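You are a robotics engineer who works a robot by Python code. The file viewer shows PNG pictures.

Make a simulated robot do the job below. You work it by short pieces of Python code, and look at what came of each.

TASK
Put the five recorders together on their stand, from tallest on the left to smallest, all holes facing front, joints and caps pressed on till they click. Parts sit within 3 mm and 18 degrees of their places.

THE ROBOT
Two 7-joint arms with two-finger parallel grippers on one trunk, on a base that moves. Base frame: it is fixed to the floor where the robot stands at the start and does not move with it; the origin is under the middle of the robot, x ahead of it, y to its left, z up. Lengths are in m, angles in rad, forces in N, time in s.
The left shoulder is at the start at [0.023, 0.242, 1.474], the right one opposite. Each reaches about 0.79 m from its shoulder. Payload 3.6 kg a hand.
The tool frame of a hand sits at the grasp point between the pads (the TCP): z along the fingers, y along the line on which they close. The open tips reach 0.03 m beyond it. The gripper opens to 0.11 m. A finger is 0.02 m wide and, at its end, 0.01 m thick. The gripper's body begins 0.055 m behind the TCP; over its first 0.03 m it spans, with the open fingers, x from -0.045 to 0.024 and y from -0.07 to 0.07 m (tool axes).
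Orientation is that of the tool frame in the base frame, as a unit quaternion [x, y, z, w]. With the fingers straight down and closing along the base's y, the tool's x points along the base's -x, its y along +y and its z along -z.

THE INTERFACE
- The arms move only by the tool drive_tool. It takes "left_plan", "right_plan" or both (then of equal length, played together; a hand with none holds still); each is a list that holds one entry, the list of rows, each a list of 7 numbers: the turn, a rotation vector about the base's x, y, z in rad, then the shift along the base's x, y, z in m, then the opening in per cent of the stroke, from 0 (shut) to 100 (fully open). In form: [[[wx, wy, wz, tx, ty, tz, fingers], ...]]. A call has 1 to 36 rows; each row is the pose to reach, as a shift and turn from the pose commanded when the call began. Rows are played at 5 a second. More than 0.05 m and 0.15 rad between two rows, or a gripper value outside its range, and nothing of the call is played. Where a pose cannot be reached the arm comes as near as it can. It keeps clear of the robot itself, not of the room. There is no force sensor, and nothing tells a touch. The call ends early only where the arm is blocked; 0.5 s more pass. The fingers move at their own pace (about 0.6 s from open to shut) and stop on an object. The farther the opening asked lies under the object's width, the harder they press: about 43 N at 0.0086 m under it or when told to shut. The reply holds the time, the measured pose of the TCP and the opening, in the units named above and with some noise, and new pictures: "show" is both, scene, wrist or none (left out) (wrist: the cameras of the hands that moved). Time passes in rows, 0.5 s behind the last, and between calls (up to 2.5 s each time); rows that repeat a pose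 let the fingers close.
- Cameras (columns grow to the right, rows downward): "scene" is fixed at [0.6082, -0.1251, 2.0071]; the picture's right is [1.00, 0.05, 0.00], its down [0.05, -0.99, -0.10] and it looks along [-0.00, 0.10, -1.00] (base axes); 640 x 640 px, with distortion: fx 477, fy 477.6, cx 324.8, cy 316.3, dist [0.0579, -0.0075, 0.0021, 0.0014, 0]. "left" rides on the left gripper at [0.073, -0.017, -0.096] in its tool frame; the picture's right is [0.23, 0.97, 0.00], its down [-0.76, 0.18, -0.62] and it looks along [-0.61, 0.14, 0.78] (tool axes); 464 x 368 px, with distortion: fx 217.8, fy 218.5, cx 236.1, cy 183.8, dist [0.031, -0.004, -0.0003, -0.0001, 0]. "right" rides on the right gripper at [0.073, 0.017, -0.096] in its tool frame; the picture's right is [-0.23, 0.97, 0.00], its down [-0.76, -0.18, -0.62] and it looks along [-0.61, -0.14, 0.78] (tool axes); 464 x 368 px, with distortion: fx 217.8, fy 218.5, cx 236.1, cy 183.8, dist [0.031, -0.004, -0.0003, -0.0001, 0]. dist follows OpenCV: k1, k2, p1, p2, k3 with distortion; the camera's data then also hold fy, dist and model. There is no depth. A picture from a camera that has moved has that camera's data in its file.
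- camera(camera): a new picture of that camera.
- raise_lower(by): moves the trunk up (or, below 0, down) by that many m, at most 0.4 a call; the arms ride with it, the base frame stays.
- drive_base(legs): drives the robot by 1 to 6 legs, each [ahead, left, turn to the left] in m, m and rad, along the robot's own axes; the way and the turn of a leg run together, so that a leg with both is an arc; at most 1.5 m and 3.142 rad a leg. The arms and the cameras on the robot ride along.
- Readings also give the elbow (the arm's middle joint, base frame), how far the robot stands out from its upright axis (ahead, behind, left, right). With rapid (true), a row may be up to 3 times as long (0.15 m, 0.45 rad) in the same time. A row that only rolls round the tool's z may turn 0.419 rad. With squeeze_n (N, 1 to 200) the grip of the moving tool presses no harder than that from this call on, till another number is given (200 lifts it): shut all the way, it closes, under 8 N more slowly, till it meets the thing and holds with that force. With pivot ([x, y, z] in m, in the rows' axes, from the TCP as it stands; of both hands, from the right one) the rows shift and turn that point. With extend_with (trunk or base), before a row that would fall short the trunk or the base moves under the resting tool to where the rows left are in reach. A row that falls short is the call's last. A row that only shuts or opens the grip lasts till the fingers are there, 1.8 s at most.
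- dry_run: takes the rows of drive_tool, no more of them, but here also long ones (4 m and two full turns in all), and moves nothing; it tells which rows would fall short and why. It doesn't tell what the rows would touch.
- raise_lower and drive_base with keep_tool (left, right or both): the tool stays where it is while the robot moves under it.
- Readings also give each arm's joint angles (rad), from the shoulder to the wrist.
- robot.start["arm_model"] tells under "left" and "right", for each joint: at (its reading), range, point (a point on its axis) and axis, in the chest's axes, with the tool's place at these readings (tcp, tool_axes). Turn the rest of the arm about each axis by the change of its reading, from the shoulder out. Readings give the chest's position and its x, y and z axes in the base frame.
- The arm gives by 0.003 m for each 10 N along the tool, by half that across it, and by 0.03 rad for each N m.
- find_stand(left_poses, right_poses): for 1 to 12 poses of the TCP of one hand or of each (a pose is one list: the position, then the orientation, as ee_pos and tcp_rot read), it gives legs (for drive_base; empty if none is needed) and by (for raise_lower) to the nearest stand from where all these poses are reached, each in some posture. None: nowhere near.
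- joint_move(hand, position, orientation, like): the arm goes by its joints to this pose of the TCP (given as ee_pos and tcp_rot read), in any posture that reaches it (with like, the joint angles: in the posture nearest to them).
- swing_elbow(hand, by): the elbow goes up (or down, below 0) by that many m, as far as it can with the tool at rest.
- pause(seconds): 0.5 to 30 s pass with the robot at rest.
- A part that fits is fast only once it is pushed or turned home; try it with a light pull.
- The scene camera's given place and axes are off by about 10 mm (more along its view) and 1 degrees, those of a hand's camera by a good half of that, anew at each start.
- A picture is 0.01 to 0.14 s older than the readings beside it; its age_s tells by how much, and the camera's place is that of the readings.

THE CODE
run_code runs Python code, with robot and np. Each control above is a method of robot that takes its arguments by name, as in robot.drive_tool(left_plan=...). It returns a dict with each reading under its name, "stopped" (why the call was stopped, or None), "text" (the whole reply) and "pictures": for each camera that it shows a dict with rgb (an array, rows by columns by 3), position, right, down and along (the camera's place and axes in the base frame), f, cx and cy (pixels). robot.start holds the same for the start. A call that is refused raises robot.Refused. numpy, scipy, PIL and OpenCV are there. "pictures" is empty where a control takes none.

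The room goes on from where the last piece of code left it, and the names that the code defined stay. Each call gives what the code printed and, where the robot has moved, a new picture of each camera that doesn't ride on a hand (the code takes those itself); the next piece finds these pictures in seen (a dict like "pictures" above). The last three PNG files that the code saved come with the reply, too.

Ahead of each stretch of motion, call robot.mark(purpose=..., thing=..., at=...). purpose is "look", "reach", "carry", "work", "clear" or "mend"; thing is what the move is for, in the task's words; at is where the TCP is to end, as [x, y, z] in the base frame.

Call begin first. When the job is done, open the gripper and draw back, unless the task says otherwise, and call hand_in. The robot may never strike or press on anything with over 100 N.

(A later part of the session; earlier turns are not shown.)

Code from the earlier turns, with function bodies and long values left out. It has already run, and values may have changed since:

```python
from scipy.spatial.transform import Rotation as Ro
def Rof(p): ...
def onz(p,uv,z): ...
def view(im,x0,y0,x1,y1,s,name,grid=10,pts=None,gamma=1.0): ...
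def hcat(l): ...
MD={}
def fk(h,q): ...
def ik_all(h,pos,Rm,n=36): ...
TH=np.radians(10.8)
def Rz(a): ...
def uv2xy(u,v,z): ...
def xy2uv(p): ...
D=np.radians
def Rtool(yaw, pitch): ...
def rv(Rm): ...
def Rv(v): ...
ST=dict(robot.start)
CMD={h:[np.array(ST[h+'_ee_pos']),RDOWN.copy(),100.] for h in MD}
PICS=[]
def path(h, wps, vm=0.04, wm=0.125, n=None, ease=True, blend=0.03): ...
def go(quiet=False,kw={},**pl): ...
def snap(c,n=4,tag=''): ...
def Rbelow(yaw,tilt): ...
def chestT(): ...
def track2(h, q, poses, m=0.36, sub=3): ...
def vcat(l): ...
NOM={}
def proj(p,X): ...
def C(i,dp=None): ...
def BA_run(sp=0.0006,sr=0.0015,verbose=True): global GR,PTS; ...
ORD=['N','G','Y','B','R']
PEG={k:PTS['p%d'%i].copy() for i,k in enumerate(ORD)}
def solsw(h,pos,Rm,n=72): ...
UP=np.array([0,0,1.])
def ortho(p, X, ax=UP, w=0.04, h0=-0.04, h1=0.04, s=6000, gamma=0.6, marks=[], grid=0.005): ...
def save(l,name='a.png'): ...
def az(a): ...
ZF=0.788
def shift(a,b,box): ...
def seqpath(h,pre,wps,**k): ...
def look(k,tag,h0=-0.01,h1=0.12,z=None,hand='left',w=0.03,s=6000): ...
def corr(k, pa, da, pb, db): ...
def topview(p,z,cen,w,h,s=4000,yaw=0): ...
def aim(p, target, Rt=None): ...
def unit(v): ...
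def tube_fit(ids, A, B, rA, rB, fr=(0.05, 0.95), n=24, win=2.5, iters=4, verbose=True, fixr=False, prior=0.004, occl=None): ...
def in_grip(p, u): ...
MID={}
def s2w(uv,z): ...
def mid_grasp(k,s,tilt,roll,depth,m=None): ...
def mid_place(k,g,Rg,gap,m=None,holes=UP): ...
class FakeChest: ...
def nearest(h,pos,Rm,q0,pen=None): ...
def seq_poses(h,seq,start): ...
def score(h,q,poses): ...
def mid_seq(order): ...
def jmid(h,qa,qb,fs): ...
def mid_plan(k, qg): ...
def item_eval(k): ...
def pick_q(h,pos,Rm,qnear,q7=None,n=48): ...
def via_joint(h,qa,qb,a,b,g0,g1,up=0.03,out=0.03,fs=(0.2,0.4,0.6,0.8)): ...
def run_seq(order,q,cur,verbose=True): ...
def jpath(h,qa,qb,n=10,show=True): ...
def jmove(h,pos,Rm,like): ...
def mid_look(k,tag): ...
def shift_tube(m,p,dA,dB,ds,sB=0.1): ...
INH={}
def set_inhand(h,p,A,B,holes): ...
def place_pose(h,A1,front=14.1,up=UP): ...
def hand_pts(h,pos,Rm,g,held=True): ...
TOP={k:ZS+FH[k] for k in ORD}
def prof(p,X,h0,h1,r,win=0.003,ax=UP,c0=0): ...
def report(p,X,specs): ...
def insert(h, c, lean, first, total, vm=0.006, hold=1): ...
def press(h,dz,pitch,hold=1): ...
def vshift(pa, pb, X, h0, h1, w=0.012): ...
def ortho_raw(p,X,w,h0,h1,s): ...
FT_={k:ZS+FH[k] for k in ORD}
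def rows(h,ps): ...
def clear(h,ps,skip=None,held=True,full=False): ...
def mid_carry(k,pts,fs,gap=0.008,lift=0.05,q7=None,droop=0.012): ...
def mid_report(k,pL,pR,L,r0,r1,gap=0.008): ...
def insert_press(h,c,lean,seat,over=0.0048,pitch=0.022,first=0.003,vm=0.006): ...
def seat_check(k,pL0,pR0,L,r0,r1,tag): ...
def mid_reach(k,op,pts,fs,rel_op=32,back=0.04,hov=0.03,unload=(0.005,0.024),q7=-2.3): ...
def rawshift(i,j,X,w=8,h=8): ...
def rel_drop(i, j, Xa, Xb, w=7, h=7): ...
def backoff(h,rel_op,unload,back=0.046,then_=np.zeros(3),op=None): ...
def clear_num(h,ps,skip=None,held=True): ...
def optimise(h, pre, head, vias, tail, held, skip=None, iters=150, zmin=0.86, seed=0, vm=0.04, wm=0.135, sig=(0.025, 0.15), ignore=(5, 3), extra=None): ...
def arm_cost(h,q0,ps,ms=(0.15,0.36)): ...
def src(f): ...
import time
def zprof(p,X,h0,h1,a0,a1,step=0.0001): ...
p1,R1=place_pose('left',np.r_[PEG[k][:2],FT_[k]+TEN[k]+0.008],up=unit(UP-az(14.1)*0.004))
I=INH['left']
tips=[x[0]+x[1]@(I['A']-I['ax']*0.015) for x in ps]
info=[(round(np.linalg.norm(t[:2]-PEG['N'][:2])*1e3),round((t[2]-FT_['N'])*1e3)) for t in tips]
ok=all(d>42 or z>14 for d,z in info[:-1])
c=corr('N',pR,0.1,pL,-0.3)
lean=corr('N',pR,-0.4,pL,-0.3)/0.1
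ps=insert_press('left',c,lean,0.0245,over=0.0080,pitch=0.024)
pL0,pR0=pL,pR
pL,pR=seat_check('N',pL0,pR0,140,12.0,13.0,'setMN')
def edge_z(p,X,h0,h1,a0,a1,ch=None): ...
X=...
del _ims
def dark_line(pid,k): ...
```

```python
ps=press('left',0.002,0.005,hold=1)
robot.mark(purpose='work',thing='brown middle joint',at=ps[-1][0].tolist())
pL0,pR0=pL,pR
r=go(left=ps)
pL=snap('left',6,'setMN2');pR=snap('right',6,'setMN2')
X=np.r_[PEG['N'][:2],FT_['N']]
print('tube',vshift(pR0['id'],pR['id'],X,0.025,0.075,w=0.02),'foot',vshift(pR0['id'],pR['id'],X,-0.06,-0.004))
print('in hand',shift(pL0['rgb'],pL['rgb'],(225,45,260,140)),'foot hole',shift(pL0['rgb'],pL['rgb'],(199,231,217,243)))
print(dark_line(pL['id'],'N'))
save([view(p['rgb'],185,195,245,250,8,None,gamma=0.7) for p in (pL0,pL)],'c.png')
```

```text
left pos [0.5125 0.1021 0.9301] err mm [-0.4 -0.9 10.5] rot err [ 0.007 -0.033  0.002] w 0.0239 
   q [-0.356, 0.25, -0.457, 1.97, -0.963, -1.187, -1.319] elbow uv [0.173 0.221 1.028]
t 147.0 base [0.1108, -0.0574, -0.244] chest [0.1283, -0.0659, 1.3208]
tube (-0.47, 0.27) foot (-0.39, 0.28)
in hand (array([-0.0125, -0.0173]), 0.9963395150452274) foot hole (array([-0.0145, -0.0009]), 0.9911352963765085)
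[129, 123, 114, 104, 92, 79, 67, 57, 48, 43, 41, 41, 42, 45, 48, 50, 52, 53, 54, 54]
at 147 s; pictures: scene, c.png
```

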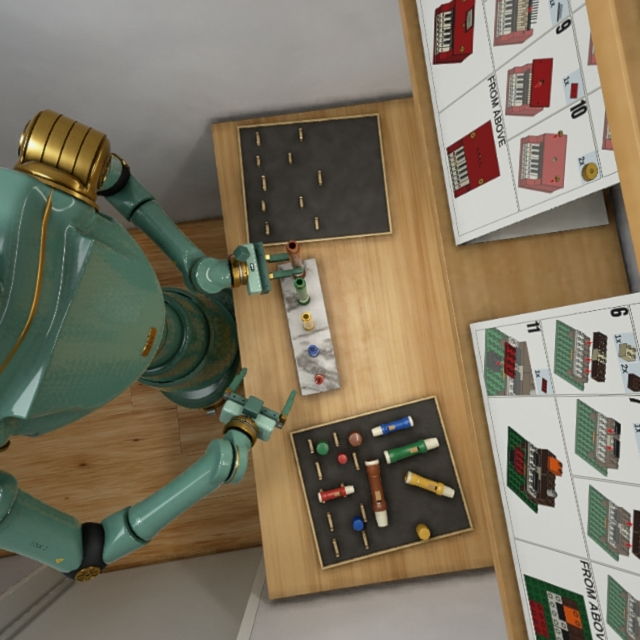

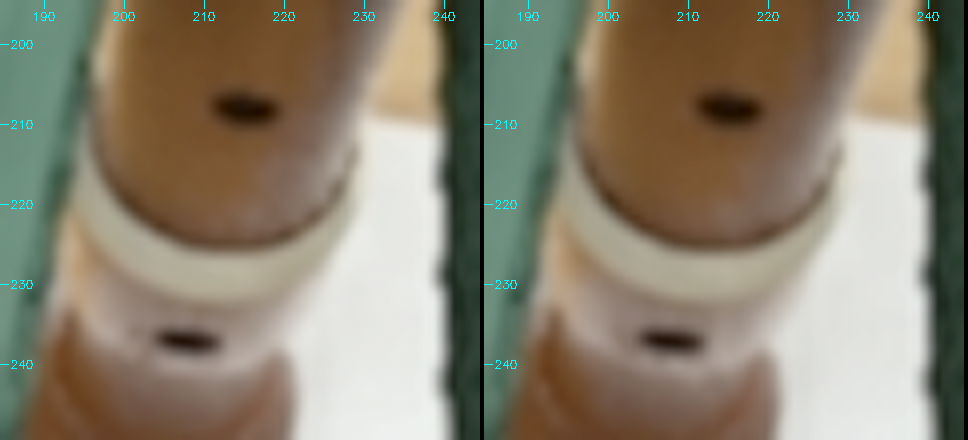

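```python
TOP['N']=FT_['N']+0.197+0.021
print([(p['id'],p['cam'],p['tag']) for p in PICS[:56]])
print({k:np.round(xy2uv(v),3).tolist() for k,v in PTS.items()})
print(r['text'])
S=snap('scene',8,'tray2')
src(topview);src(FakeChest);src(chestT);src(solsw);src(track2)
save(view(S['rgb'],285,385,485,575,5,None,gamma=0.7))
```

```text
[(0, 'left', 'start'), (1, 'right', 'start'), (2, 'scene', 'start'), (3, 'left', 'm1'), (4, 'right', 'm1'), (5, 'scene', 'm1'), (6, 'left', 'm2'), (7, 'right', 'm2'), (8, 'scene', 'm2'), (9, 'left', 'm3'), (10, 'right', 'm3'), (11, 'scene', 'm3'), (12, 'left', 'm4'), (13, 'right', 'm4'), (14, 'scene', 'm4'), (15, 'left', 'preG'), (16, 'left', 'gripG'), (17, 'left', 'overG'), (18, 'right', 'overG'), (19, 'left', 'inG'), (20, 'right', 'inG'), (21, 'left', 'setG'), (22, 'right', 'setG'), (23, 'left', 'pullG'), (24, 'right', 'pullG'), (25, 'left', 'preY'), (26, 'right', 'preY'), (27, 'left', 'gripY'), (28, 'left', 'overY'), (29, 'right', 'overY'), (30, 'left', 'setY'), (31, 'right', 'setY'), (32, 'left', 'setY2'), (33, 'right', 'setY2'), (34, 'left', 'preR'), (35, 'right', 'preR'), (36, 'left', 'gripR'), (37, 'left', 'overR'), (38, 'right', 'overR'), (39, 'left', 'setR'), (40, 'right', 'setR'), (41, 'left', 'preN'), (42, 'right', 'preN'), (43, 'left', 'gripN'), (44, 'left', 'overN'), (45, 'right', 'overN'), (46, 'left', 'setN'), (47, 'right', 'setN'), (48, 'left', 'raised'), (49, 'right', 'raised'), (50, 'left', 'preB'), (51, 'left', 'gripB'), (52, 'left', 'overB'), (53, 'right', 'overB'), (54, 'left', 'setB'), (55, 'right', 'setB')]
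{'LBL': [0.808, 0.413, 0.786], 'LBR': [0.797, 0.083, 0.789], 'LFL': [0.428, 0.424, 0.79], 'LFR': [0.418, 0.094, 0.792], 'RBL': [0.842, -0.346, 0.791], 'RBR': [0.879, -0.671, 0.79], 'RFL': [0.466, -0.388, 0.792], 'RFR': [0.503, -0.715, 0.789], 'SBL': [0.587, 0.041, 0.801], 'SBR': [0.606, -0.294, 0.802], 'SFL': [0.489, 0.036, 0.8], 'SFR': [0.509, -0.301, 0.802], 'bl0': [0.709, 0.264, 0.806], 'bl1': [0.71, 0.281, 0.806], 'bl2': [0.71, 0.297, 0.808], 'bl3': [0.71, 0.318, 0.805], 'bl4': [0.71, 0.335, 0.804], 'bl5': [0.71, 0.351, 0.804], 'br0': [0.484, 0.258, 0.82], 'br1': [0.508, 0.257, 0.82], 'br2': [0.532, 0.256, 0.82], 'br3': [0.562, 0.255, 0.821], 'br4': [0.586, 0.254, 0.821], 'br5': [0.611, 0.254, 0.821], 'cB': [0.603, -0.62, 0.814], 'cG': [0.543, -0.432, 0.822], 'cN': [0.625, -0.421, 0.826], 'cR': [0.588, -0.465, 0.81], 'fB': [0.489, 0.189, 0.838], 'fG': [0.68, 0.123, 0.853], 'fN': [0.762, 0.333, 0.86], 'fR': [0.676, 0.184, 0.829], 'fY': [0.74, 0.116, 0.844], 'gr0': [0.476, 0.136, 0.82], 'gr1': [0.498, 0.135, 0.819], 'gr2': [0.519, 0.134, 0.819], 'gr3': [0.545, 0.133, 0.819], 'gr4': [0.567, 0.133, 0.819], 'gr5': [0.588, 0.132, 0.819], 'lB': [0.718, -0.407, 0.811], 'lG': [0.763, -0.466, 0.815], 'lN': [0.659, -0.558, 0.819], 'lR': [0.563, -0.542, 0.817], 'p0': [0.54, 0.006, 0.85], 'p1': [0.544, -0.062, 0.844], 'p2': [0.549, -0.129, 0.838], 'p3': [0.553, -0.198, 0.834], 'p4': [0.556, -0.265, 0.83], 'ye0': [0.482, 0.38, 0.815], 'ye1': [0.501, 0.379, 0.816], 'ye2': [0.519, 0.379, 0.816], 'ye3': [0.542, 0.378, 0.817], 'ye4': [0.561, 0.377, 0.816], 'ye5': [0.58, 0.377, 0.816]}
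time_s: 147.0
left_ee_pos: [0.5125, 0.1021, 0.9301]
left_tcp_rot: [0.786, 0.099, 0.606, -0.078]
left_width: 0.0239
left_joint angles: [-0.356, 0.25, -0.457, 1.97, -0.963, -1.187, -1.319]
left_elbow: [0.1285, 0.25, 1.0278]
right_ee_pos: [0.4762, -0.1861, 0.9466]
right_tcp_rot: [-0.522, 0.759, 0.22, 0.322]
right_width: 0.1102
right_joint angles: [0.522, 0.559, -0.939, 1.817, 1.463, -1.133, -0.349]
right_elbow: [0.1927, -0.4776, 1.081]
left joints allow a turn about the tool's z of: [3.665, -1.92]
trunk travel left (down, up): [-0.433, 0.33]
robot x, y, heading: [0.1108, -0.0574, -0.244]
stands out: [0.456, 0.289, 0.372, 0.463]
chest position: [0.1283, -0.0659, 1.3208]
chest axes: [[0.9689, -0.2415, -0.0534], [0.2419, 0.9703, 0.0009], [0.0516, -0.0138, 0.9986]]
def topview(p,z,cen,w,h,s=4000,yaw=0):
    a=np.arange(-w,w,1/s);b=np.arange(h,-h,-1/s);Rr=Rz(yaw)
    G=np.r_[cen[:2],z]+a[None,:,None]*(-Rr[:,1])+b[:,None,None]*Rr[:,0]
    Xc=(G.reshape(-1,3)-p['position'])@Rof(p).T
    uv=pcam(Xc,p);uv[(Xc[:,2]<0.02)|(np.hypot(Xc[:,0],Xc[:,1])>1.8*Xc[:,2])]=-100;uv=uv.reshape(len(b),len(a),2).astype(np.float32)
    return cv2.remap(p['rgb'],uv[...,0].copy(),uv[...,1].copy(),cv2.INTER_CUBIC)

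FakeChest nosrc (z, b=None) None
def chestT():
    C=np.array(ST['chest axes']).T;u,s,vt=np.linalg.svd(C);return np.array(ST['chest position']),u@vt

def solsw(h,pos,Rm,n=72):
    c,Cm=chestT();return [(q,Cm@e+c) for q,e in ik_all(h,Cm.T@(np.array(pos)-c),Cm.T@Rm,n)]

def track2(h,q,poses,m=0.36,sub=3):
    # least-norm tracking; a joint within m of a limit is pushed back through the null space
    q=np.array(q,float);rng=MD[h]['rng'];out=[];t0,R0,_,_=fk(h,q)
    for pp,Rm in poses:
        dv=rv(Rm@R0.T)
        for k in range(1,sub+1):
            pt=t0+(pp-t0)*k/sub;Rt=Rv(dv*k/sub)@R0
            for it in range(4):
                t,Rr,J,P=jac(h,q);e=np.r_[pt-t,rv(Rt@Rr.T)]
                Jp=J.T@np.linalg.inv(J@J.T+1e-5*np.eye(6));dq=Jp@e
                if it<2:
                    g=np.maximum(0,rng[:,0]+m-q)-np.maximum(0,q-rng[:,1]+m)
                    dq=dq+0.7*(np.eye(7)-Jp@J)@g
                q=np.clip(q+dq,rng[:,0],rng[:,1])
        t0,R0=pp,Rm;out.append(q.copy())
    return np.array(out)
at 147 s; pictures: a.png
```

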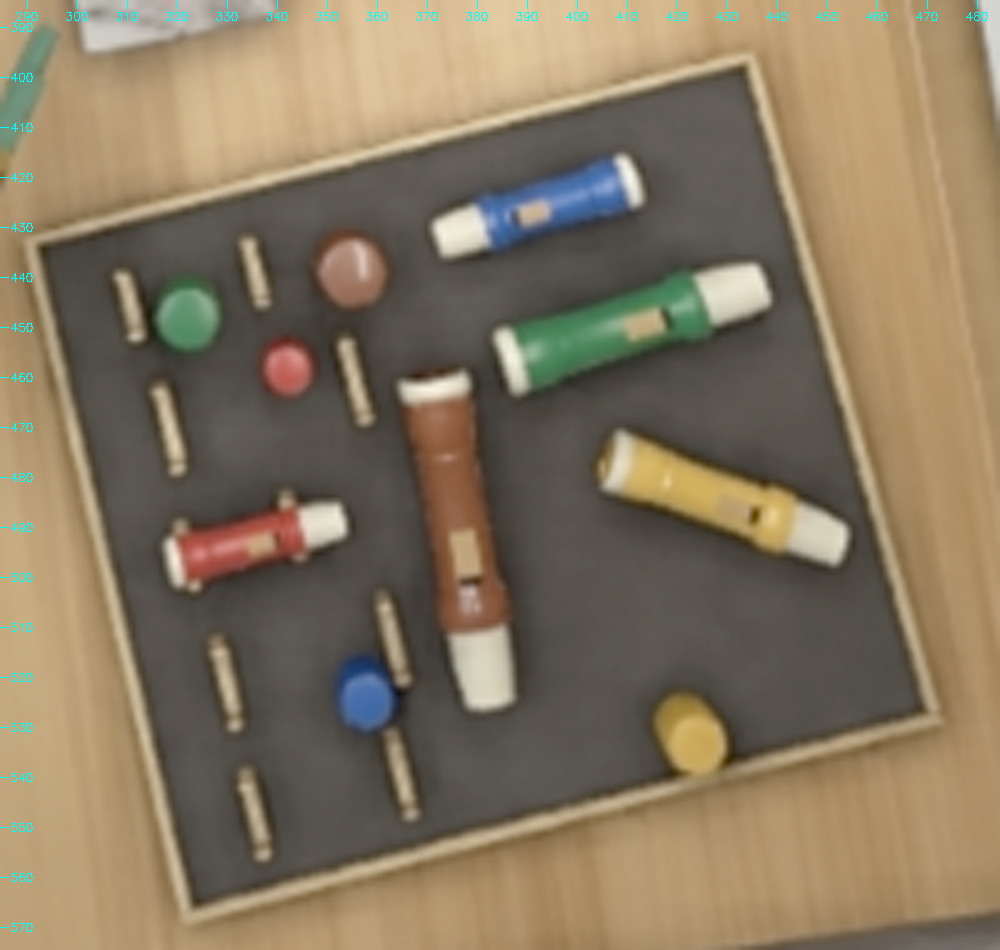

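```python
cen=np.array([0.74,-0.40,0.80])
for p in PICS:
    if p['cam']=='right':
        Xc=(cen-p['position'])@Rof(p).T
        if Xc[2]>0.05:
            uv=proj(p,cen)[0]
            if 0<uv[0]<464 and 0<uv[1]<300: print(p['id'],p['tag'],np.round(uv),np.round(np.linalg.norm(Xc),2),np.round(p['position'],2))
save(vcat([hcat([view(PICS[i]['rgb'],0,0,464,300,1.7,None,grid=40,gamma=0.7) for i in (4,7)]),hcat([view(PICS[i]['rgb'],0,0,464,300,1.7,None,grid=40,gamma=0.7) for i in (10,13)])]))
```

```text
1 start [337. 222.] 0.62 [ 0.27 -0.55  1.18]
4 m1 [ 81. 114.] 0.57 [ 0.33 -0.4   1.19]
7 m2 [192. 124.] 0.58 [ 0.33 -0.52  1.19]
103 setMN [344. 212.] 0.38 [ 0.42 -0.29  0.96]
105 setMN2 [347. 213.] 0.38 [ 0.42 -0.29  0.96]
at 147 s; pictures: a.png
```

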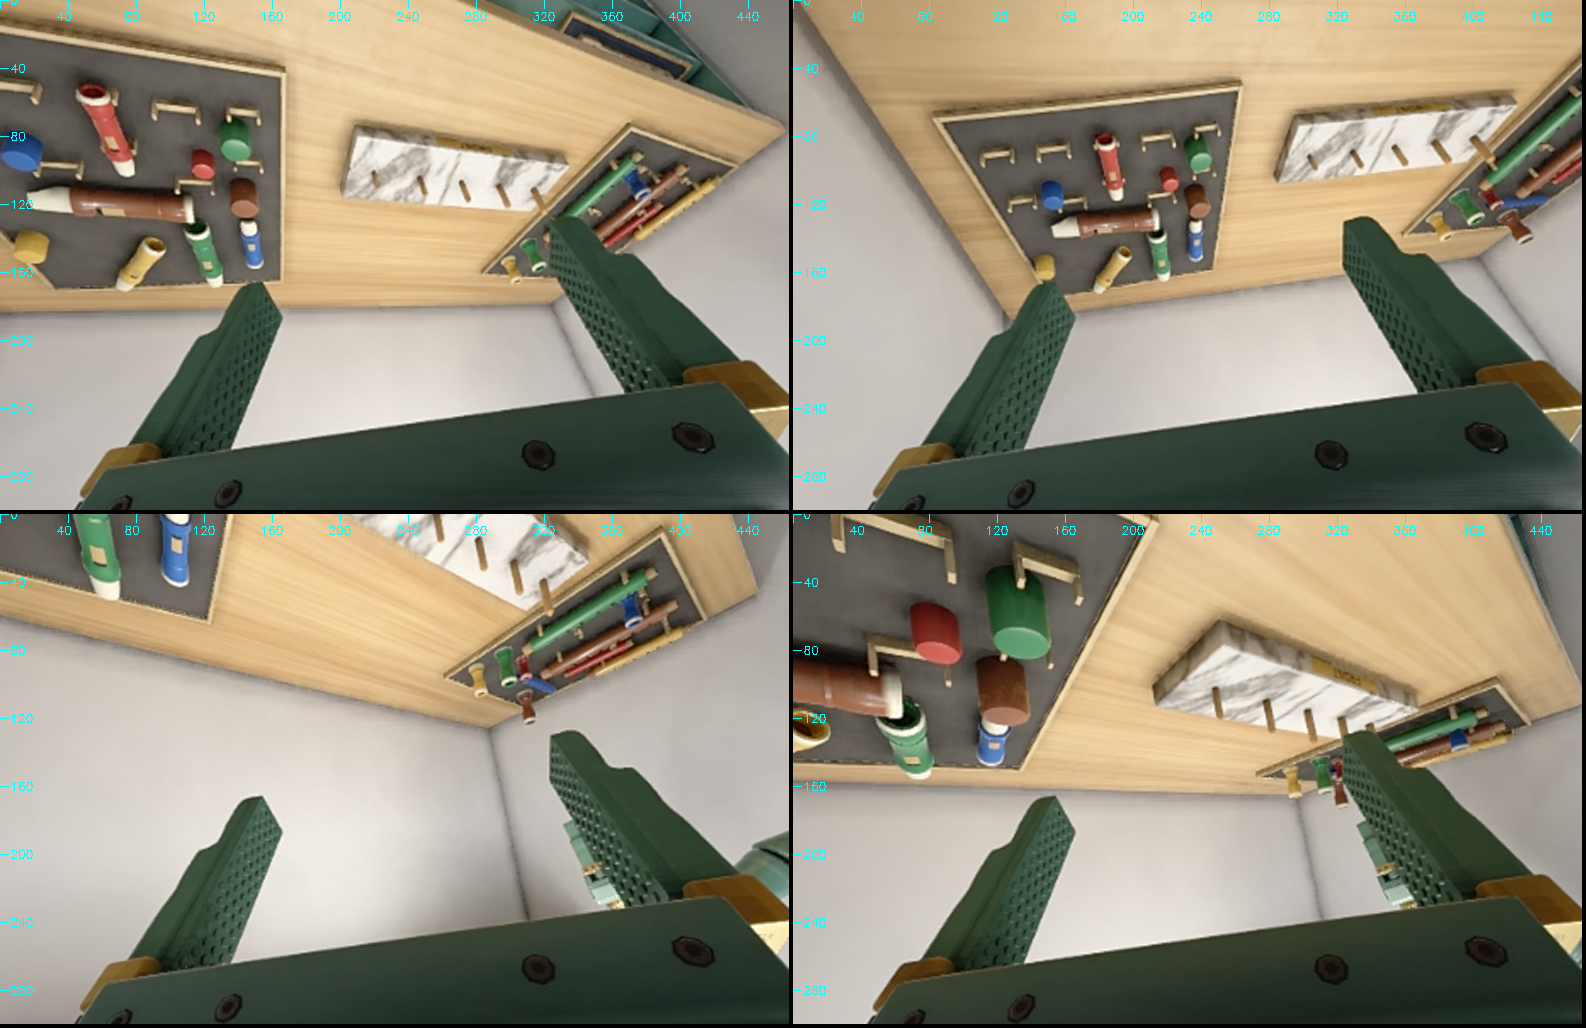

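```python
SC=C(S)
px={'B':((641,178),(434,238)),'G':((503,364),(768,285)),'Y':((609,460),(847,545)),'N':((434,376),(487,710)),'R':((170,562),(347,518))}
RC={'N':0.0175,'G':0.016,'Y':0.0148,'B':0.0135,'R':0.0122}
HEAD={}
for k,(a_,b_) in px.items():
    z=ZF+RC[k] if k!='R' else 0.806
    f_=lambda q:onz(SC,(285+q[0]/5-0.5,385+q[1]/5-0.5),z)
    A,B=np.ravel(f_(a_)),np.ravel(f_(b_));HEAD[k]=dict(A=A,B=B)
    print(k,np.round(A,4),np.round(B,4),'L %.3f'%np.linalg.norm(B-A),'dir uv %.0f'%(np.degrees(np.arctan2(*(B-A)[1::-1])-TH)),np.round(xy2uv(A),3),np.round(xy2uv(B),3))
SH={'N':FT_['N']+0.198,'G':FT_['G']+0.1755,'Y':FT_['Y']+0.153,'B':FT_['B']+0.1325,'R':FT_['R']+0.112}  # shoulders on which the heads sit
print(SH)
print({k:round(np.linalg.norm(MID[k]['B']-MID[k]['A']),4) for k in ORD})
SG={'N':0.055,'G':0.047,'Y':0.042,'B':0.036,'R':0.030}
def head_poses(k,tilt,flip=False,s=None,depth=0.018,roll=0,gap=0.0):
    m=HEAD[k];ax=unit(m['B']-m['A']);s=s or SG[k]
    g,Rg=mid_grasp(k,s,tilt,roll,depth,m=m)
    if flip: Rg=Rg@Rz(np.pi)
    up=unit(UP-ax*(UP@ax));F0=np.c_[ax,up,np.cross(ax,up)];fr=-az(14.1);F1=np.c_[UP,fr,np.cross(UP,fr)];T=F1@F0.T
    A1=np.r_[PEG[k][:2],SH[k]+gap]
    return (g,Rg),(A1+T@(g-m['A']),T@Rg)
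P7=lambda p:[*map(float,p[0]),*map(float,Ro.from_matrix(p[1]).as_quat())]
for k in ORD:
    for tilt in (-25,0,20):
        a_,b_=head_poses(k,D(tilt))
        try: t=robot.find_stand(right_poses=[P7(a_),P7(b_)])['text']
        except Exception as e: t=str(e)
        print(k,tilt,t.replace('\n',' '))
```

```text
B [ 0.835  -0.2463  0.8015] [ 0.7336 -0.2811  0.8015] L 0.107 dir uv -172 [ 0.774 -0.398  0.801] [ 0.668 -0.414  0.801]
G [ 0.7695 -0.3389  0.804 ] [ 0.8981 -0.2937  0.804 ] L 0.136 dir uv 9 [ 0.692 -0.477  0.804] [ 0.827 -0.457  0.804]
Y [ 0.8228 -0.3812  0.8028] [ 0.9388 -0.4136  0.8028] L 0.120 dir uv -26 [ 0.737 -0.529  0.803] [ 0.845 -0.582  0.803]
N [ 0.7358 -0.3462  0.8055] [ 0.767  -0.4988  0.8055] L 0.156 dir uv -89 [ 0.658 -0.478  0.805] [ 0.66  -0.634  0.805]
R [ 0.6113 -0.4397  0.806 ] [ 0.6961 -0.4148  0.806 ] L 0.088 dir uv 6 [ 0.518 -0.546  0.806] [ 0.606 -0.538  0.806]
{'N': 1.0735000000000001, 'G': 1.0435, 'Y': 1.0135, 'B': 0.986, 'R': 0.9580000000000001}
{'N': np.float64(0.1974), 'G': np.float64(0.1751), 'Y': np.float64(0.1541), 'B': np.float64(0.1345), 'R': np.float64(0.114)}
N -25 legs: [[0.0, 0.0, 0.262]] by: -0.3
N 0 legs: [[0.0, 0.0, 0.262]] by: -0.3
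N 20 legs: [[0.0, -0.075, 0.0], [0.0, 0.0, 0.524]] by: -0.4
G -25 legs: [] by: -0.4
G 0 legs: [[0.075, -0.15, 0.0], [0.0, 0.0, 0.524]] by: -0.3
G 20 legs: [[0.075, -0.225, 0.0], [0.0, 0.0, 1.047]] by: -0.3
Y -25 legs: [[0.0, -0.075, 0.0], [0.0, 0.0, 0.524]] by: -0.3
Y 0 legs: [[0.075, -0.15, 0.0], [0.0, 0.0, 0.524]] by: -0.3
Y 20 legs: [[0.15, -0.3, 0.0], [0.0, 0.0, 1.047]] by: -0.3
B -25 legs: [[0.15, -0.3, 0.0], [0.0, 0.0, 1.047]] by: -0.3
B 0 legs: [[0.075, -0.15, 0.0], [0.0, 0.0, 1.047]] by: -0.1
B 20 legs: [[0.075, -0.15, 0.0], [0.0, 0.0, 0.262]] by: -0.3
R -25 legs: [] by: -0.2
R 0 legs: [[0.0, 0.0, 0.262]] by: -0.2
R 20 legs: [[0.0, -0.075, 0.0], [0.0, 0.0, 0.262]] by: -0.3
at 147 s; pictures: scene
```

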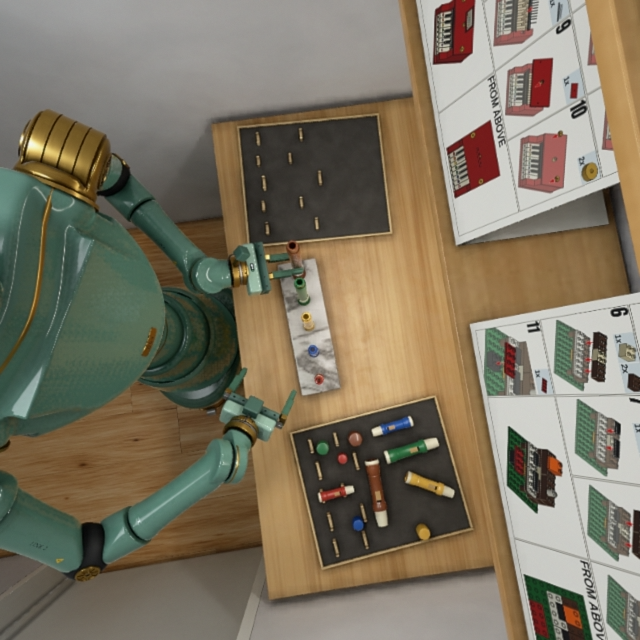

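```python
import json
print(json.dumps(robot.start['arm_model']['right'],default=lambda x:np.round(x,3).tolist())[:1500])
c,Cm=chestT();hd=-0.244
t,Rm,P,A=fk('right',np.array(ST['right_joint angles']));print('wrist-tcp',np.linalg.norm(P[5]-t),np.linalg.norm(P[6]-t),'ua',np.linalg.norm(P[3]-P[1]),'fa',np.linalg.norm(P[5]-P[3]),P[1])
for dz in (0.15,0.0,-0.15,-0.3):
    line=[]
    for d in (0.30,0.34,0.38,0.42,0.46,0.5):
        pos=c+Rz(hd)@np.array([d,0.0,dz]);Rr=Rtool(hd,D(0))
        o=solsw('right',pos,Rr,36)
        t=robot.find_stand(right_poses=[P7((pos,Rr))])['text'].replace('\n',' ')
        line.append('%.2f n%d %s'%(d,len(o),t.replace('legs: ','')))
    print(dz,' | '.join(line))
```

```text
{"at": [0.17977, 1.20812, -0.4098, 1.36921, 1.70292, -1.53554, 0.39933], "range": [[-1.15192, 2.96706], [-0.40143, 2.56563], [-2.56563, 2.56563], [0.03491, 2.51327], [-2.86234, 2.86234], [-2.86234, 2.86234], [-3.00197, 3.00197]], "point": [[0.0197, -0.1735, 0.0003], [0.0197, -0.2415, 0.0003], [0.0257, -0.3291, -0.0324], [0.0678, -0.5291, -0.1145], [0.1526, -0.5612, -0.148], [0.341, -0.5707, -0.2005], [0.3415, -0.5707, -0.2555]], "axis": [[0.0, -1.0, 0.0001], [-0.9839, 0.0, -0.179], [0.0635, -0.935, -0.3489], [0.2385, -0.3253, 0.915], [0.9621, -0.0488, -0.2681], [0.3409, -0.7979, -0.4971], [0.0087, -0.0001, -1.0]], "slides": [false, false, false, false, false, false, false], "tcp": [0.3427, -0.5707, -0.3905], "tool_axes": [[-1.0, 0.0002, -0.0087], [0.0002, 1.0, -0.0001], [0.0087, -0.0001, -1.0]]}
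wrist-tcp 0.19000760369857184 0.1350053332279877 ua 0.3133782934151704 fa 0.28942208714533646 [ 0.0197 -0.2415  0.0003]
0.15 0.30 n5 [[-0.075, 0.0, 0.0]] by: 0.0 | 0.34 n6 [] by: -0.1 | 0.38 n14 [] by: 0.0 | 0.42 n25 [] by: 0.0 | 0.46 n29 [] by: 0.0 | 0.50 n30 [] by: 0.0
0.0 0.30 n13 [[-0.075, 0.0, 0.0]] by: 0.0 | 0.34 n16 [] by: -0.1 | 0.38 n21 [] by: 0.0 | 0.42 n32 [] by: 0.0 | 0.46 n32 [] by: 0.0 | 0.50 n32 [] by: 0.0
-0.15 0.30 n20 [] by: 0.2 | 0.34 n20 [[-0.075, 0.0, 0.0]] by: 0.0 | 0.38 n24 [] by: 0.1 | 0.42 n37 [] by: 0.0 | 0.46 n35 [] by: 0.0 | 0.50 n33 [] by: 0.0
-0.3 0.30 n26 [] by: 0.1 | 0.34 n26 [] by: 0.0 | 0.38 n30 [] by: 0.0 | 0.42 n34 [] by: 0.0 | 0.46 n34 [] by: 0.0 | 0.50 n32 [] by: 0.0
at 147 s; pictures: scene
```

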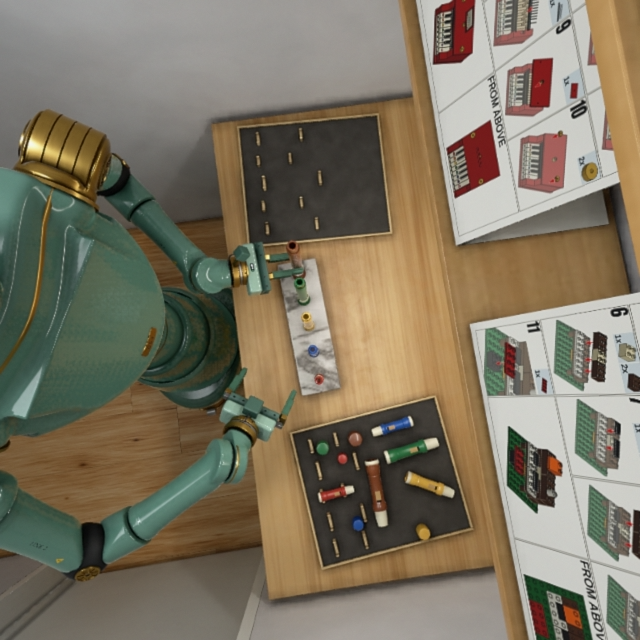

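```python
def okhere(h,poses):
    t=robot.find_stand(**{h+'_poses':[P7(p) for p in poses]})['text'].replace('\n',' ')
    return t.startswith('legs: [] by: 0.0'),t
t0=time.time();o=solsw('right',c+Rz(hd)@np.array([0.45,0,0]),Rtool(hd,0),36);print('ik s',time.time()-t0)
KEEP={}
for dz in (0.2,0.1,0.0,-0.1,-0.2,-0.3):
    line=[]
    for a_ in (30,0,-25,-45):
        lo,hi=0.10,0.36
        for it in range(4):
            d=(lo+hi)/2;pos=c+Cm@(Rz(D(a_))@np.array([d+0.19,0,0])+np.array([0,0,dz]));Rr=Cm@Rtool(D(a_),0)
            if okhere('right',[(pos,Rr)])[0]: hi=d
            else: lo=d
        line.append(round(hi,3));KEEP[dz,a_]=hi
    print(dz,line)
print(time.time()-t0)
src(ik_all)
```

```text
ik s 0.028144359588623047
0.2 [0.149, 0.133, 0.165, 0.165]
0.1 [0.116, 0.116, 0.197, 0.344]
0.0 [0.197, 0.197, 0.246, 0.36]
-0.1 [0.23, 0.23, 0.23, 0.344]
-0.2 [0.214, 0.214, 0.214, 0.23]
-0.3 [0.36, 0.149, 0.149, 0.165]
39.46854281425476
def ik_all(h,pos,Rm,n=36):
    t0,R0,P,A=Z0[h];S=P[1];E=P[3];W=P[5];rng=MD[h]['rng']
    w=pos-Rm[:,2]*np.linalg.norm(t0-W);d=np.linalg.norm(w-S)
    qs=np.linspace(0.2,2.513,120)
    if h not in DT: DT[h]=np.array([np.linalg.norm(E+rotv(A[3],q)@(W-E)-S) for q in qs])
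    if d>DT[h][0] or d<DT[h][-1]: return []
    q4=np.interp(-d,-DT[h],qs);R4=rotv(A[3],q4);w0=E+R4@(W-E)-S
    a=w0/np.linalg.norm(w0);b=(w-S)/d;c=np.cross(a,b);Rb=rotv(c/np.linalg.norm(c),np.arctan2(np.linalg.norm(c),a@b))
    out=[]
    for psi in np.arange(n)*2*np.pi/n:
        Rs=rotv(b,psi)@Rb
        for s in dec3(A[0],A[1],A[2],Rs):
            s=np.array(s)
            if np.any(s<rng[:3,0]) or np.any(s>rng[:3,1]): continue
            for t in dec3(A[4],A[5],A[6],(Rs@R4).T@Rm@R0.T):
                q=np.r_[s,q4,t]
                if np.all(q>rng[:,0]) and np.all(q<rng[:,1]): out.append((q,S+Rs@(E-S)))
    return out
at 147 s; pictures: scene
```

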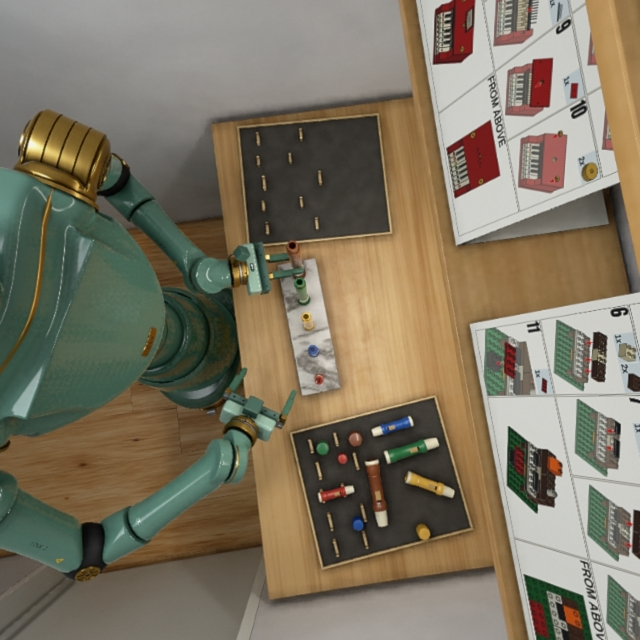

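```python
KZ=[-0.40,-0.3,-0.2,-0.1,0,0.08,0.15,0.35];KR=[0.15,0.16,0.215,0.228,0.198,0.125,0.13,0.14]
def keep(Pc,dr=0):
    # margin of chest-frame points to the keep-out zone
    Pc=np.atleast_2d(Pc);return np.hypot(Pc[:,0],Pc[:,1])-(np.interp(Pc[:,2],KZ,KR)+dr)
def chest_at(z,u,v,hd_uv):
    xy=uv2xy(u,v,0)
    with FakeChest(z,[xy[0],xy[1],TH+D(hd_uv)]): return chestT()
print(chest_at(1.32,0.098,-0.077,-24.8),chestT())
print(chest_at(1.0,0.098,-0.077,-24.8))
SHL={'right':np.array([0.0197,-0.2415,0]),'left':np.array([0.0197,0.2415,0])}
def cheap(h,ch,pose):
    c_,C_=ch;w=C_.T@(pose[0]-pose[1][:,2]*0.19-c_);d=np.linalg.norm(w-SHL[h])
    return min(0.585-d,d-0.235,keep(w)[0])
OPT=[(t,f) for f in (0,1) for t in ((-35,-25,-12,0,12,25) if not f else (-25,-12,0,12,25,35))]
HP={(k,o):head_poses(k,D(o[0]),bool(o[1])) for k in ORD for o in OPT}
res=[]
for z in (0.95,1.0,1.05,1.1,1.15,1.2,1.25,1.32):
  for u in (0.03,0.065,0.10):
    for v in np.arange(-0.42,0.0,0.035):
      for hd_ in range(-20,71,10):
        ch=chest_at(z,u,v,hd_)
        m=[max(min(cheap('right',ch,HP[k,o][0]),cheap('right',ch,HP[k,o][1])) for o in OPT) for k in ORD]
        res.append((min(m),z,u,round(v,3),hd_,np.round(m,3)))
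res.sort(key=lambda x:-x[0])
for z in (0.95,1.0,1.05,1.1,1.15,1.2,1.25,1.32):
    for x in [x for x in res if x[1]==z][:4]: print(x[1:])
```

```text
(array([ 0.1343, -0.0632,  1.32  ]), array([[ 0.9682,  0.2419,  0.0642],
       [-0.2414,  0.9703, -0.016 ],
       [-0.0662,  0.    ,  0.9978]])) (array([ 0.1283, -0.0659,  1.3208]), array([[ 0.9689,  0.2419,  0.0516],
       [-0.2415,  0.9703, -0.0138],
       [-0.0534,  0.0009,  0.9986]]))
(array([ 0.1772, -0.0739,  1.    ]), array([[ 0.9537,  0.2419,  0.1786],
       [-0.2378,  0.9703, -0.0445],
       [-0.1841, -0.    ,  0.9829]]))
(0.95, 0.03, np.float64(-0.28), 20, array([0.083, 0.146, 0.118, 0.107, 0.081]))
(0.95, 0.03, np.float64(-0.245), 10, array([0.078, 0.128, 0.081, 0.1  , 0.078]))
(0.95, 0.03, np.float64(-0.21), 10, array([0.092, 0.125, 0.078, 0.101, 0.073]))
(0.95, 0.065, np.float64(-0.245), 10, array([0.09 , 0.144, 0.09 , 0.067, 0.076]))
(1.0, 0.03, np.float64(-0.245), 10, array([0.082, 0.122, 0.075, 0.12 , 0.072]))
(1.0, 0.03, np.float64(-0.28), 20, array([0.086, 0.141, 0.112, 0.124, 0.064]))
(1.0, 0.03, np.float64(-0.21), 10, array([0.086, 0.119, 0.072, 0.114, 0.063]))
(1.0, 0.065, np.float64(-0.245), 0, array([0.063, 0.114, 0.07 , 0.09 , 0.076]))
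(1.05, 0.065, np.float64(-0.28), 10, array([0.063, 0.108, 0.081, 0.117, 0.074]))
(1.05, 0.03, np.float64(-0.245), 10, array([0.077, 0.11 , 0.063, 0.108, 0.073]))
(1.05, 0.03, np.float64(-0.21), 10, array([0.076, 0.107, 0.06 , 0.102, 0.076]))
(1.05, 0.065, np.float64(-0.315), 20, array([0.063, 0.122, 0.096, 0.123, 0.06 ]))
(1.1, 0.03, np.float64(-0.245), 20, array([0.099, 0.125, 0.082, 0.08 , 0.08 ]))
(1.1, 0.03, np.float64(-0.28), 20, array([0.085, 0.115, 0.084, 0.107, 0.07 ]))
(1.1, 0.065, np.float64(-0.21), 10, array([0.097, 0.077, 0.063, 0.073, 0.067]))
(1.1, 0.065, np.float64(-0.28), 10, array([0.062, 0.101, 0.082, 0.12 , 0.074]))
(1.15, 0.03, np.float64(-0.315), 30, array([0.085, 0.116, 0.094, 0.097, 0.085]))
(1.15, 0.03, np.float64(-0.35), 40, array([0.09 , 0.126, 0.12 , 0.084, 0.072]))
(1.15, 0.03, np.float64(-0.28), 30, array([0.113, 0.131, 0.093, 0.068, 0.075]))
(1.15, 0.065, np.float64(-0.28), 20, array([0.092, 0.108, 0.096, 0.09 , 0.065]))
(1.2, 0.03, np.float64(-0.385), 50, array([0.089, 0.11 , 0.114, 0.093, 0.083]))
(1.2, 0.03, np.float64(-0.35), 40, array([0.083, 0.102, 0.095, 0.096, 0.101]))
(1.2, 0.065, np.float64(-0.315), 30, array([0.086, 0.106, 0.1  , 0.091, 0.078]))
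(1.2, 0.03, np.float64(-0.385), 60, array([0.132, 0.148, 0.126, 0.075, 0.081]))
(1.25, 0.065, np.float64(-0.42), 60, array([0.092, 0.117, 0.114, 0.107, 0.107]))
(1.25, 0.065, np.float64(-0.42), 70, array([0.131, 0.131, 0.132, 0.092, 0.087]))
(1.25, 0.03, np.float64(-0.42), 60, array([0.087, 0.092, 0.098, 0.097, 0.114]))
(1.25, 0.03, np.float64(-0.385), 60, array([0.112, 0.118, 0.097, 0.086, 0.114]))
(1.32, 0.1, np.float64(-0.42), 70, array([0.106, 0.112, 0.101, 0.109, 0.126]))
(1.32, 0.1, np.float64(-0.385), 70, array([0.124, 0.111, 0.105, 0.099, 0.132]))
(1.32, 0.1, np.float64(-0.385), 60, array([0.1  , 0.105, 0.093, 0.101, 0.123]))
(1.32, 0.1, np.float64(-0.35), 60, array([0.118, 0.105, 0.099, 0.086, 0.13 ]))
at 147 s; pictures: none, as the robot has not moved
```

```python
def qmarg(h,ch,q,e=None):
    c_,C_=ch;t,Rm,P,A=fk(h,q);E,W=P[3],P[5];rng=MD[h]['rng'];mg=np.minimum(q-rng[:,0],rng[:,1]-q)
    Ew=xy2uv(C_@E+c_);Ww=xy2uv(C_@W+c_)
    pts=np.array([E,(2*E+W)/3,(E+2*W)/3,W]);kp=keep(pts,np.array([0.01,-0.005,-0.005,0])).min()
    wall=min(Ew[1]+0.655+(0.04 if Ew[0]>0.3 else 0),0.33-Ew[1])
    tab=max(Ew[2]-0.89,0.27-Ew[0])
    return dict(j=(mg[[0,1,2,4,5,6]].min()-0.15)/3,fold=(mg[3]-0.1)/3,reach=(q[3]-0.62)/5,keep=kp,wall=wall,tab=tab,sing=(min(abs(q[5]),np.pi-abs(q[5])+0.0)-0.3)/4)
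def bestq(h,ch,pose,n=24,branch=None):
    c_,C_=ch;best=(-1,None,None)
    for q,e in ik_all(h,C_.T@(pose[0]-c_),C_.T@pose[1],n):
        if q[5]>0 or q[0]>2.2 or q[1]>1.9: continue
        m=qmarg(h,ch,q);v=min(m.values())
        if v>best[0]: best=(v,q,min(m,key=m.get))
    return best
def eval_stand(z,u,v,hd_,opts=OPT,show=False):
    ch=chest_at(z,u,v,hd_);out={}
    for k in ORD:
        L=[]
        for o in opts:
            a_,b_=HP[k,o]
            if min(cheap('right',ch,a_),cheap('right',ch,b_))<0.01: continue
            x=bestq('right',ch,b_)
            if x[0]<0: continue
            y=bestq('right',ch,a_)
            if y[0]<0: continue
            L.append((min(x[0],y[0]),o,y,x))
        L.sort(key=lambda x:-x[0]);out[k]=L
        if show:
            for m,o,y,x in L: print(k,o,'%.3f'%m,'pick',np.round(y[1],1),y[2],'place',np.round(x[1],1),x[2])
    return out
t0=time.time();FULL=[]
cands=[x for x in res if x[0]>0.045 and x[4]<=50 and x[1]>=1.05 and x[2]>=0.06]
print(len(cands))
for x in cands[::max(1,len(cands)//40)]:
    o=eval_stand(*x[1:5]);m=[o[k][0][0] if o[k] else -1 for k in ORD];mf=[max([y[0] for y in o[k] if y[1][1]]+[-1]) for k in ORD]
    FULL.append((min(m),x[1:5],m,mf))
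    if time.time()-t0>150: break
FULL.sort(key=lambda x:-x[0])
for x in FULL[:25]: print(x[1],np.round(x[2],3),'flip',np.round(x[3],3))
print(time.time()-t0)
```

```text
111
(1.32, 0.065, np.float64(-0.35), 50) [0.111 0.129 0.126 0.115 0.112] flip [0.098 0.129 0.111 0.115 0.112]
(1.32, 0.065, np.float64(-0.315), 50) [0.115 0.145 0.122 0.102 0.104] flip [0.115 0.145 0.106 0.102 0.104]
(1.32, 0.065, np.float64(-0.385), 50) [0.1   0.103 0.113 0.118 0.104] flip [0.076 0.103 0.113 0.118 0.104]
(1.32, 0.1, np.float64(-0.35), 50) [0.093 0.118 0.135 0.099 0.085] flip [0.077 0.118 0.135 0.099 0.085]
(1.32, 0.1, np.float64(-0.28), 50) [0.124 0.136 0.125 0.082 0.091] flip [0.124 0.136 0.119 0.082 0.089]
(1.32, 0.1, np.float64(-0.28), 40) [0.082 0.114 0.132 0.081 0.099] flip [0.082 0.114 0.118 0.081 0.099]
(1.32, 0.1, np.float64(-0.315), 50) [0.097 0.137 0.128 0.093 0.079] flip [0.093 0.137 0.128 0.093 0.079]
(1.32, 0.1, np.float64(-0.245), 50) [0.145 0.129 0.129 0.077 0.114] flip [0.134 0.129 0.115 0.077 0.102]
(1.32, 0.065, np.float64(-0.245), 50) [0.146 0.14  0.105 0.074 0.117] flip [0.146 0.14  0.085 0.074 0.109]
(1.32, 0.1, np.float64(-0.175), 40) [0.127 0.129 0.102 0.072 0.12 ] flip [0.103 0.112 0.082 0.072 0.12 ]
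(1.25, 0.1, np.float64(-0.315), 40) [0.069 0.082 0.093 0.073 0.071] flip [0.057 0.082 0.093 0.073 0.071]
(1.25, 0.1, np.float64(-0.28), 50) [0.103 0.085 0.08  0.066 0.079] flip [0.089 0.085 0.08  0.066 0.074]
(1.25, 0.065, np.float64(-0.385), 50) [0.096 0.106 0.097 0.074 0.064] flip [0.079 0.106 0.097 0.074 0.064]
(1.25, 0.1, np.float64(-0.35), 50) [0.089 0.1   0.084 0.079 0.059] flip [0.07  0.1   0.084 0.079 0.059]
(1.32, 0.1, np.float64(-0.315), 40) [0.058 0.103 0.124 0.084 0.089] flip [0.055 0.103 0.122 0.084 0.089]
(1.25, 0.1, np.float64(-0.385), 50) [0.079 0.089 0.089 0.077 0.055] flip [0.059 0.089 0.089 0.077 0.055]
(1.25, 0.065, np.float64(-0.21), 30) [0.125 0.107 0.102 0.054 0.099] flip [0.094 0.105 0.095 0.054 0.099]
(1.32, 0.1, np.float64(-0.245), 30) [0.065 0.11  0.101 0.053 0.103] flip [0.065 0.11  0.082 0.053 0.103]
(1.32, 0.1, np.float64(-0.175), 50) [0.141 0.126 0.109 0.053 0.111] flip [0.117 0.113 0.09  0.053 0.088]
(1.25, 0.065, np.float64(-0.28), 30) [0.052 0.107 0.102 0.062 0.095] flip [0.051 0.107 0.102 0.062 0.095]
(1.25, 0.1, np.float64(-0.42), 50) [0.048 0.07  0.096 0.079 0.051] flip [0.038 0.07  0.096 0.079 0.051]
(1.2, 0.065, np.float64(-0.315), 40) [0.091 0.082 0.072 0.047 0.055] flip [0.074 0.082 0.072 0.047 0.055]
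(1.2, 0.065, np.float64(-0.35), 40) [0.061 0.078 0.074 0.06  0.044] flip [0.054 0.078 0.074 0.046 0.044]
(1.32, 0.1, np.float64(-0.35), 40) [0.041 0.08  0.122 0.084 0.084] flip [0.032 0.08  0.107 0.084 0.084]
(1.2, 0.065, np.float64(-0.315), 50) [0.096 0.087 0.052 0.051 0.038] flip [0.096 0.067 0.052 0.051 0.038]
84.36598920822144
at 147 s; pictures: none, as the robot has not moved
```

```python
OPTF=[o for o in OPT if o[1]]
for st in ((1.32,0.10,-0.26,42),):
    print(st);o=eval_stand(*st,opts=OPTF,show=True)
    ch=chest_at(*st);print('shoulders',[np.round(xy2uv(ch[1]@SHL[h]+ch[0]),3) for h in ('left','right')])
print(ST['right_joint angles'])
```

```text
(1.32, 0.1, -0.26, 42)
N (-25, 1) 0.113 pick [ 0.   0.3  0.6  1.4  0.5 -2.   2.4] tab place [ 0.7  0.1 -1.3  1.4 -0.5 -2.4  2.4] j
N (-12, 1) 0.093 pick [-0.   0.3  0.6  1.5  0.8 -2.   2.3] tab place [ 0.6  0.  -1.1  1.6 -0.6 -2.2  2.1] j
N (0, 1) 0.087 pick [-0.1  0.4  0.7  1.4  1.  -1.9  2.2] tab place [ 0.6  0.  -1.1  1.7 -0.2 -2.4  2.1] keep
N (12, 1) 0.058 pick [-0.   0.4  0.9  1.3  1.2 -2.   2. ] reach place [ 0.6 -0.1 -0.9  1.7 -0.2 -2.3  1.9] j
N (25, 1) 0.033 pick [-0.2  0.6  0.7  1.2  1.6 -1.8  1.9] reach place [ 0.7 -0.1 -0.9  1.8  0.3 -2.6  2.1] j
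N (35, 1) 0.018 pick [-0.3  0.7  0.5  1.   2.  -1.6  1.7] reach place [ 0.6 -0.2 -0.7  1.8  0.2 -2.6  1.9] j
G (-25, 1) 0.123 pick [-0.1  0.5  0.5  1.4  0.8 -1.2  0.5] wall place [ 0.4  0.2 -1.1  1.6 -0.9 -2.1  2.2] keep
G (-12, 1) 0.099 pick [-0.   0.6  0.4  1.3  1.  -1.5  0.5] reach place [ 0.4  0.2 -1.1  1.7 -0.6 -2.2  2.2] keep
G (0, 1) 0.081 pick [ 0.2  0.6  0.3  1.1  1.1 -1.7  0.6] reach place [ 0.5  0.2 -1.1  1.8 -0.3 -2.4  2.2] keep
Y (-25, 1) 0.117 pick [-0.   0.6  0.4  1.2  0.6 -1.2  1.1] reach place [ 0.3  0.3 -1.1  1.7 -0.9 -2.2  2.4] keep
Y (-12, 1) 0.078 pick [ 0.1  0.7  0.3  1.   0.9 -1.4  1. ] reach place [ 0.3  0.4 -1.1  1.8 -0.6 -2.2  2.3] keep
B (0, 1) 0.077 pick [ 0.3  0.5  0.2  1.1  1.  -1.8 -2.4] reach place [-0.   0.4 -0.8  2.1 -0.8 -1.9  2.1] keep
B (12, 1) 0.056 pick [ 0.1  0.8 -0.1  1.3  1.1 -1.3 -2.2] reach place [-0.2  0.3 -0.6  2.2 -0.7 -1.7  1.8] keep
B (25, 1) 0.037 pick [-0.1  0.6  0.2  1.5  0.7 -1.2 -2.4] wall place [ 0.3  0.6 -1.   2.3  0.4 -2.6  2.5] fold
B (35, 1) 0.018 pick [-0.2  0.5  0.2  1.5  0.5 -1.  -2.3] wall place [ 0.1  0.5 -0.7  2.4  0.4 -2.5  2.2] fold
R (-12, 1) 0.100 pick [-0.5  0.1  0.8  1.9  0.9 -1.6  0.4] wall place [-0.2  0.5 -0.7  1.9 -1.1 -1.8  2.4] keep
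R (-25, 1) 0.091 pick [-0.6  0.   0.8  1.9  0.8 -1.2  0.2] j place [-0.3  0.3 -0.5  1.7 -1.5 -1.7  2.6] j
R (0, 1) 0.089 pick [-0.4  0.2  0.8  1.8  1.1 -1.9  0.6] wall place [-0.4  0.3 -0.5  2.1 -1.1 -1.5  2.1] keep
R (12, 1) 0.068 pick [-0.3  0.3  0.8  1.7  1.2 -2.2  0.7] tab place [-0.1  0.7 -0.9  2.2 -0.3 -2.2  2.4] fold
R (25, 1) 0.022 pick [ 0.9  0.1  2.   1.5 -0.7 -1.7 -0.6] j place [-0.5 -0.  -0.2  2.3 -0.7 -1.2  1.3] fold
shoulders [array([-0.029, -0.051,  1.319]), array([ 0.294, -0.41 ,  1.319])]
[0.522, 0.559, -0.939, 1.817, 1.463, -1.133, -0.349]
at 147 s; pictures: none, as the robot has not moved
```

```python
def simw(h,q,poses,chs,m=0.36,sub=1,show=0,name=''):
    if not isinstance(chs,list): chs=[chs]*len(poses)
    Q=track2(h,q,[(C_.T@(p_[0]-c_),C_.T@p_[1]) for p_,(c_,C_) in zip(poses,chs)],m=m,sub=sub)
    M=[qmarg(h,ch,x) for ch,x in zip(chs,Q)];F=[fk(h,x) for x in Q]
    err=max(np.linalg.norm(C_@f[0]+c_-p_[0])+0.1*np.linalg.norm(rv(C_@f[1]@p_[1].T)) for f,p_,(c_,C_) in zip(F,poses,chs))
    mm={k_:min(x[k_] for x in M) for k_ in M[0]};mm['err']=err
    if show:
        for i in range(len(Q)):
            if i%show==0 or i==len(Q)-1: print('   %2d'%i,np.round(Q[i],2),'elb',np.round(xy2uv(chs[i][1]@F[i][2][3]+chs[i][0]),2))
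    if name: print(name,' '.join('%s %.3f'%kv for kv in mm.items()),'q',np.round(Q[-1],2),'elb',np.round(xy2uv(chs[-1][1]@F[-1][2][3]+chs[-1][0]),2))
    return Q,mm
def pathfrom(h,start,wps,**k):
    s=CMD[h];CMD[h]=list(start)
    try: return path(h,wps,**k)
    finally: CMD[h]=s
STAND=(0.098,-0.262,42)
chs=[chest_at(1.32,0.098-0.0275*4*f*(1-f),-0.077+(STAND[1]+0.077)*f,-24.8+(STAND[2]+24.8)*f) for f in np.linspace(0,1,16)]
ch0=chestT();ch1=chs[-1]
def tcp_from_cam(h,cam,Rm): return np.array(cam)-Rm@NOM[h][0]
RwL=Rtool(TH+D(-22),D(-5));pwL=tcp_from_cam('left',uv2xy(0.385,0.215,1.12),RwL);print('left watch tcp',xy2uv(pwL))
INH_last=INH['left'];u_=press('left',-0.0075,-0.029,hold=0)[0]
p0,R0=u_[0],u_[1];pre=[u_,[p0,R0,36],[p0,R0,36]];a=p0-R0[:,2]*0.055+UP*0.005
psL=seqpath('left',pre,[(a,R0,36),(pwL,RwL,100)],vm=0.04,blend=0.015)
Q,_=simw('left',ST['left_joint angles'],psL,ch0,name='L out')
Q,_=simw('left',Q[-1],[psL[-1]]*len(chs),chs,name='L base')
(gN,RgN),(pN,RpN)=head_poses('N',D(-20),True)
for pos,yaw,tilt in (((0.50,-0.47,0.97),20,30),((0.52,-0.45,0.97),-10,30),((0.50,-0.42,0.98),20,40),((0.50,-0.5,0.96),-20,25)):
    pr_=[uv2xy(*pos),Rbelow(TH+D(yaw),D(tilt)),60];print(pos,yaw,tilt)
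    psR=path('right',[pr_]);Q,_=simw('right',ST['right_joint angles'],psR,ch0,name=' R out')
    Q,_=simw('right',Q[-1],[pr_]*len(chs),chs,name=' R base')
    Q,_=simw('right',Q[-1],pathfrom('right',pr_,[(gN+UP*0.04,RgN,45),(gN,RgN,45)]),ch1,name=' R to N')
```

```text
left watch tcp [0.4731 0.1609 1.0558]
L out j -0.050 fold 0.041 reach 0.268 keep 0.050 wall -0.093 tab 0.140 sing 0.201 err 0.012 q [-1.15  1.02 -0.01  2.27 -1.46 -1.25 -0.37] elb [0.21 0.42 1.23]
L base j -0.050 fold 0.045 reach 0.131 keep 0.196 wall -0.095 tab 0.255 sing 0.041 err 0.012 q [ 1.02  0.59 -1.49  1.28 -2.5  -0.7   0.8 ] elb [0.04 0.21 1.16]
(0.5, -0.47, 0.97) 20 30
 R out j 0.272 fold 0.203 reach 0.194 keep 0.194 wall 0.110 tab 0.193 sing 0.209 err 0.000 q [ 0.74  0.64 -0.85  1.59  1.34 -1.34  0.24] elb [ 0.12 -0.55  1.13]
 R base j 0.068 fold -0.033 reach 0.199 keep 0.180 wall -0.050 tab 0.237 sing 0.120 err 0.010 q [-0.11  1.85 -1.3   2.51 -0.15 -1.15  2.65] elb [ 0.51 -0.63  1.37]
 R to N j -0.050 fold -0.033 reach 0.167 keep 0.179 wall 0.056 tab 0.324 sing 0.214 err 0.004 q [ 0.33  1.29 -1.08  1.46  1.4  -1.25  2.98] elb [ 0.52 -0.6   1.21]
(0.52, -0.45, 0.97) -10 30
 R out j 0.232 fold 0.194 reach 0.204 keep 0.190 wall 0.143 tab 0.190 sing 0.206 err 0.000 q [ 0.66  0.44 -0.76  1.64  0.96 -1.58  0.94] elb [ 0.15 -0.5   1.09]
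 R base j -0.022 fold -0.033 reach 0.209 keep 0.159 wall -0.025 tab 0.200 sing 0.291 err 0.024 q [-1.07  0.96  0.29  2.51  0.61 -1.65  2.17] elb [ 0.36 -0.7   1.22]
 R to N j 0.002 fold -0.033 reach 0.167 keep 0.160 wall -0.003 tab 0.174 sing 0.187 err 0.011 q [-0.14  0.59  0.29  1.46  0.93 -1.92  2.63] elb [ 0.39 -0.56  1.06]
(0.5, -0.42, 0.98) 20 40
 R out j 0.272 fold 0.200 reach 0.226 keep 0.192 wall 0.126 tab 0.191 sing 0.204 err 0.000 q [ 0.6   0.61 -0.78  1.75  1.17 -1.2   0.28] elb [ 0.1  -0.53  1.1 ]
 R base j -0.050 fold -0.033 reach 0.231 keep 0.150 wall -0.057 tab 0.212 sing 0.186 err 0.037 q [-1.15  0.62  0.32  2.51  0.19 -1.06  1.32] elb [ 0.25 -0.7   1.21]
 R to N j -0.039 fold -0.033 reach 0.167 keep 0.124 wall -0.038 tab 0.121 sing 0.184 err 0.037 q [ 0.09  0.2   0.75  1.46  0.41 -1.95  2.16] elb [ 0.37 -0.45  1.02]
(0.5, -0.5, 0.96) -20 25
 R out j 0.253 fold 0.191 reach 0.192 keep 0.191 wall 0.134 tab 0.190 sing 0.206 err 0.000 q [ 0.68  0.51 -0.74  1.58  1.03 -1.64  1.06] elb [ 0.14 -0.51  1.1 ]
 R base j -0.050 fold -0.033 reach 0.198 keep 0.173 wall -0.040 tab 0.212 sing 0.228 err 0.016 q [-0.23  1.8  -1.04  2.51  0.43 -1.35  3.  ] elb [ 0.52 -0.62  1.36]
 R to N j -0.050 fold -0.031 reach 0.167 keep 0.175 wall 0.057 tab 0.323 sing 0.238 err 0.005 q [ 0.31  1.28 -1.06  1.46  1.4  -1.25  2.98] elb [ 0.52 -0.6   1.21]
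at 147 s; pictures: none, as the robot has not moved
```

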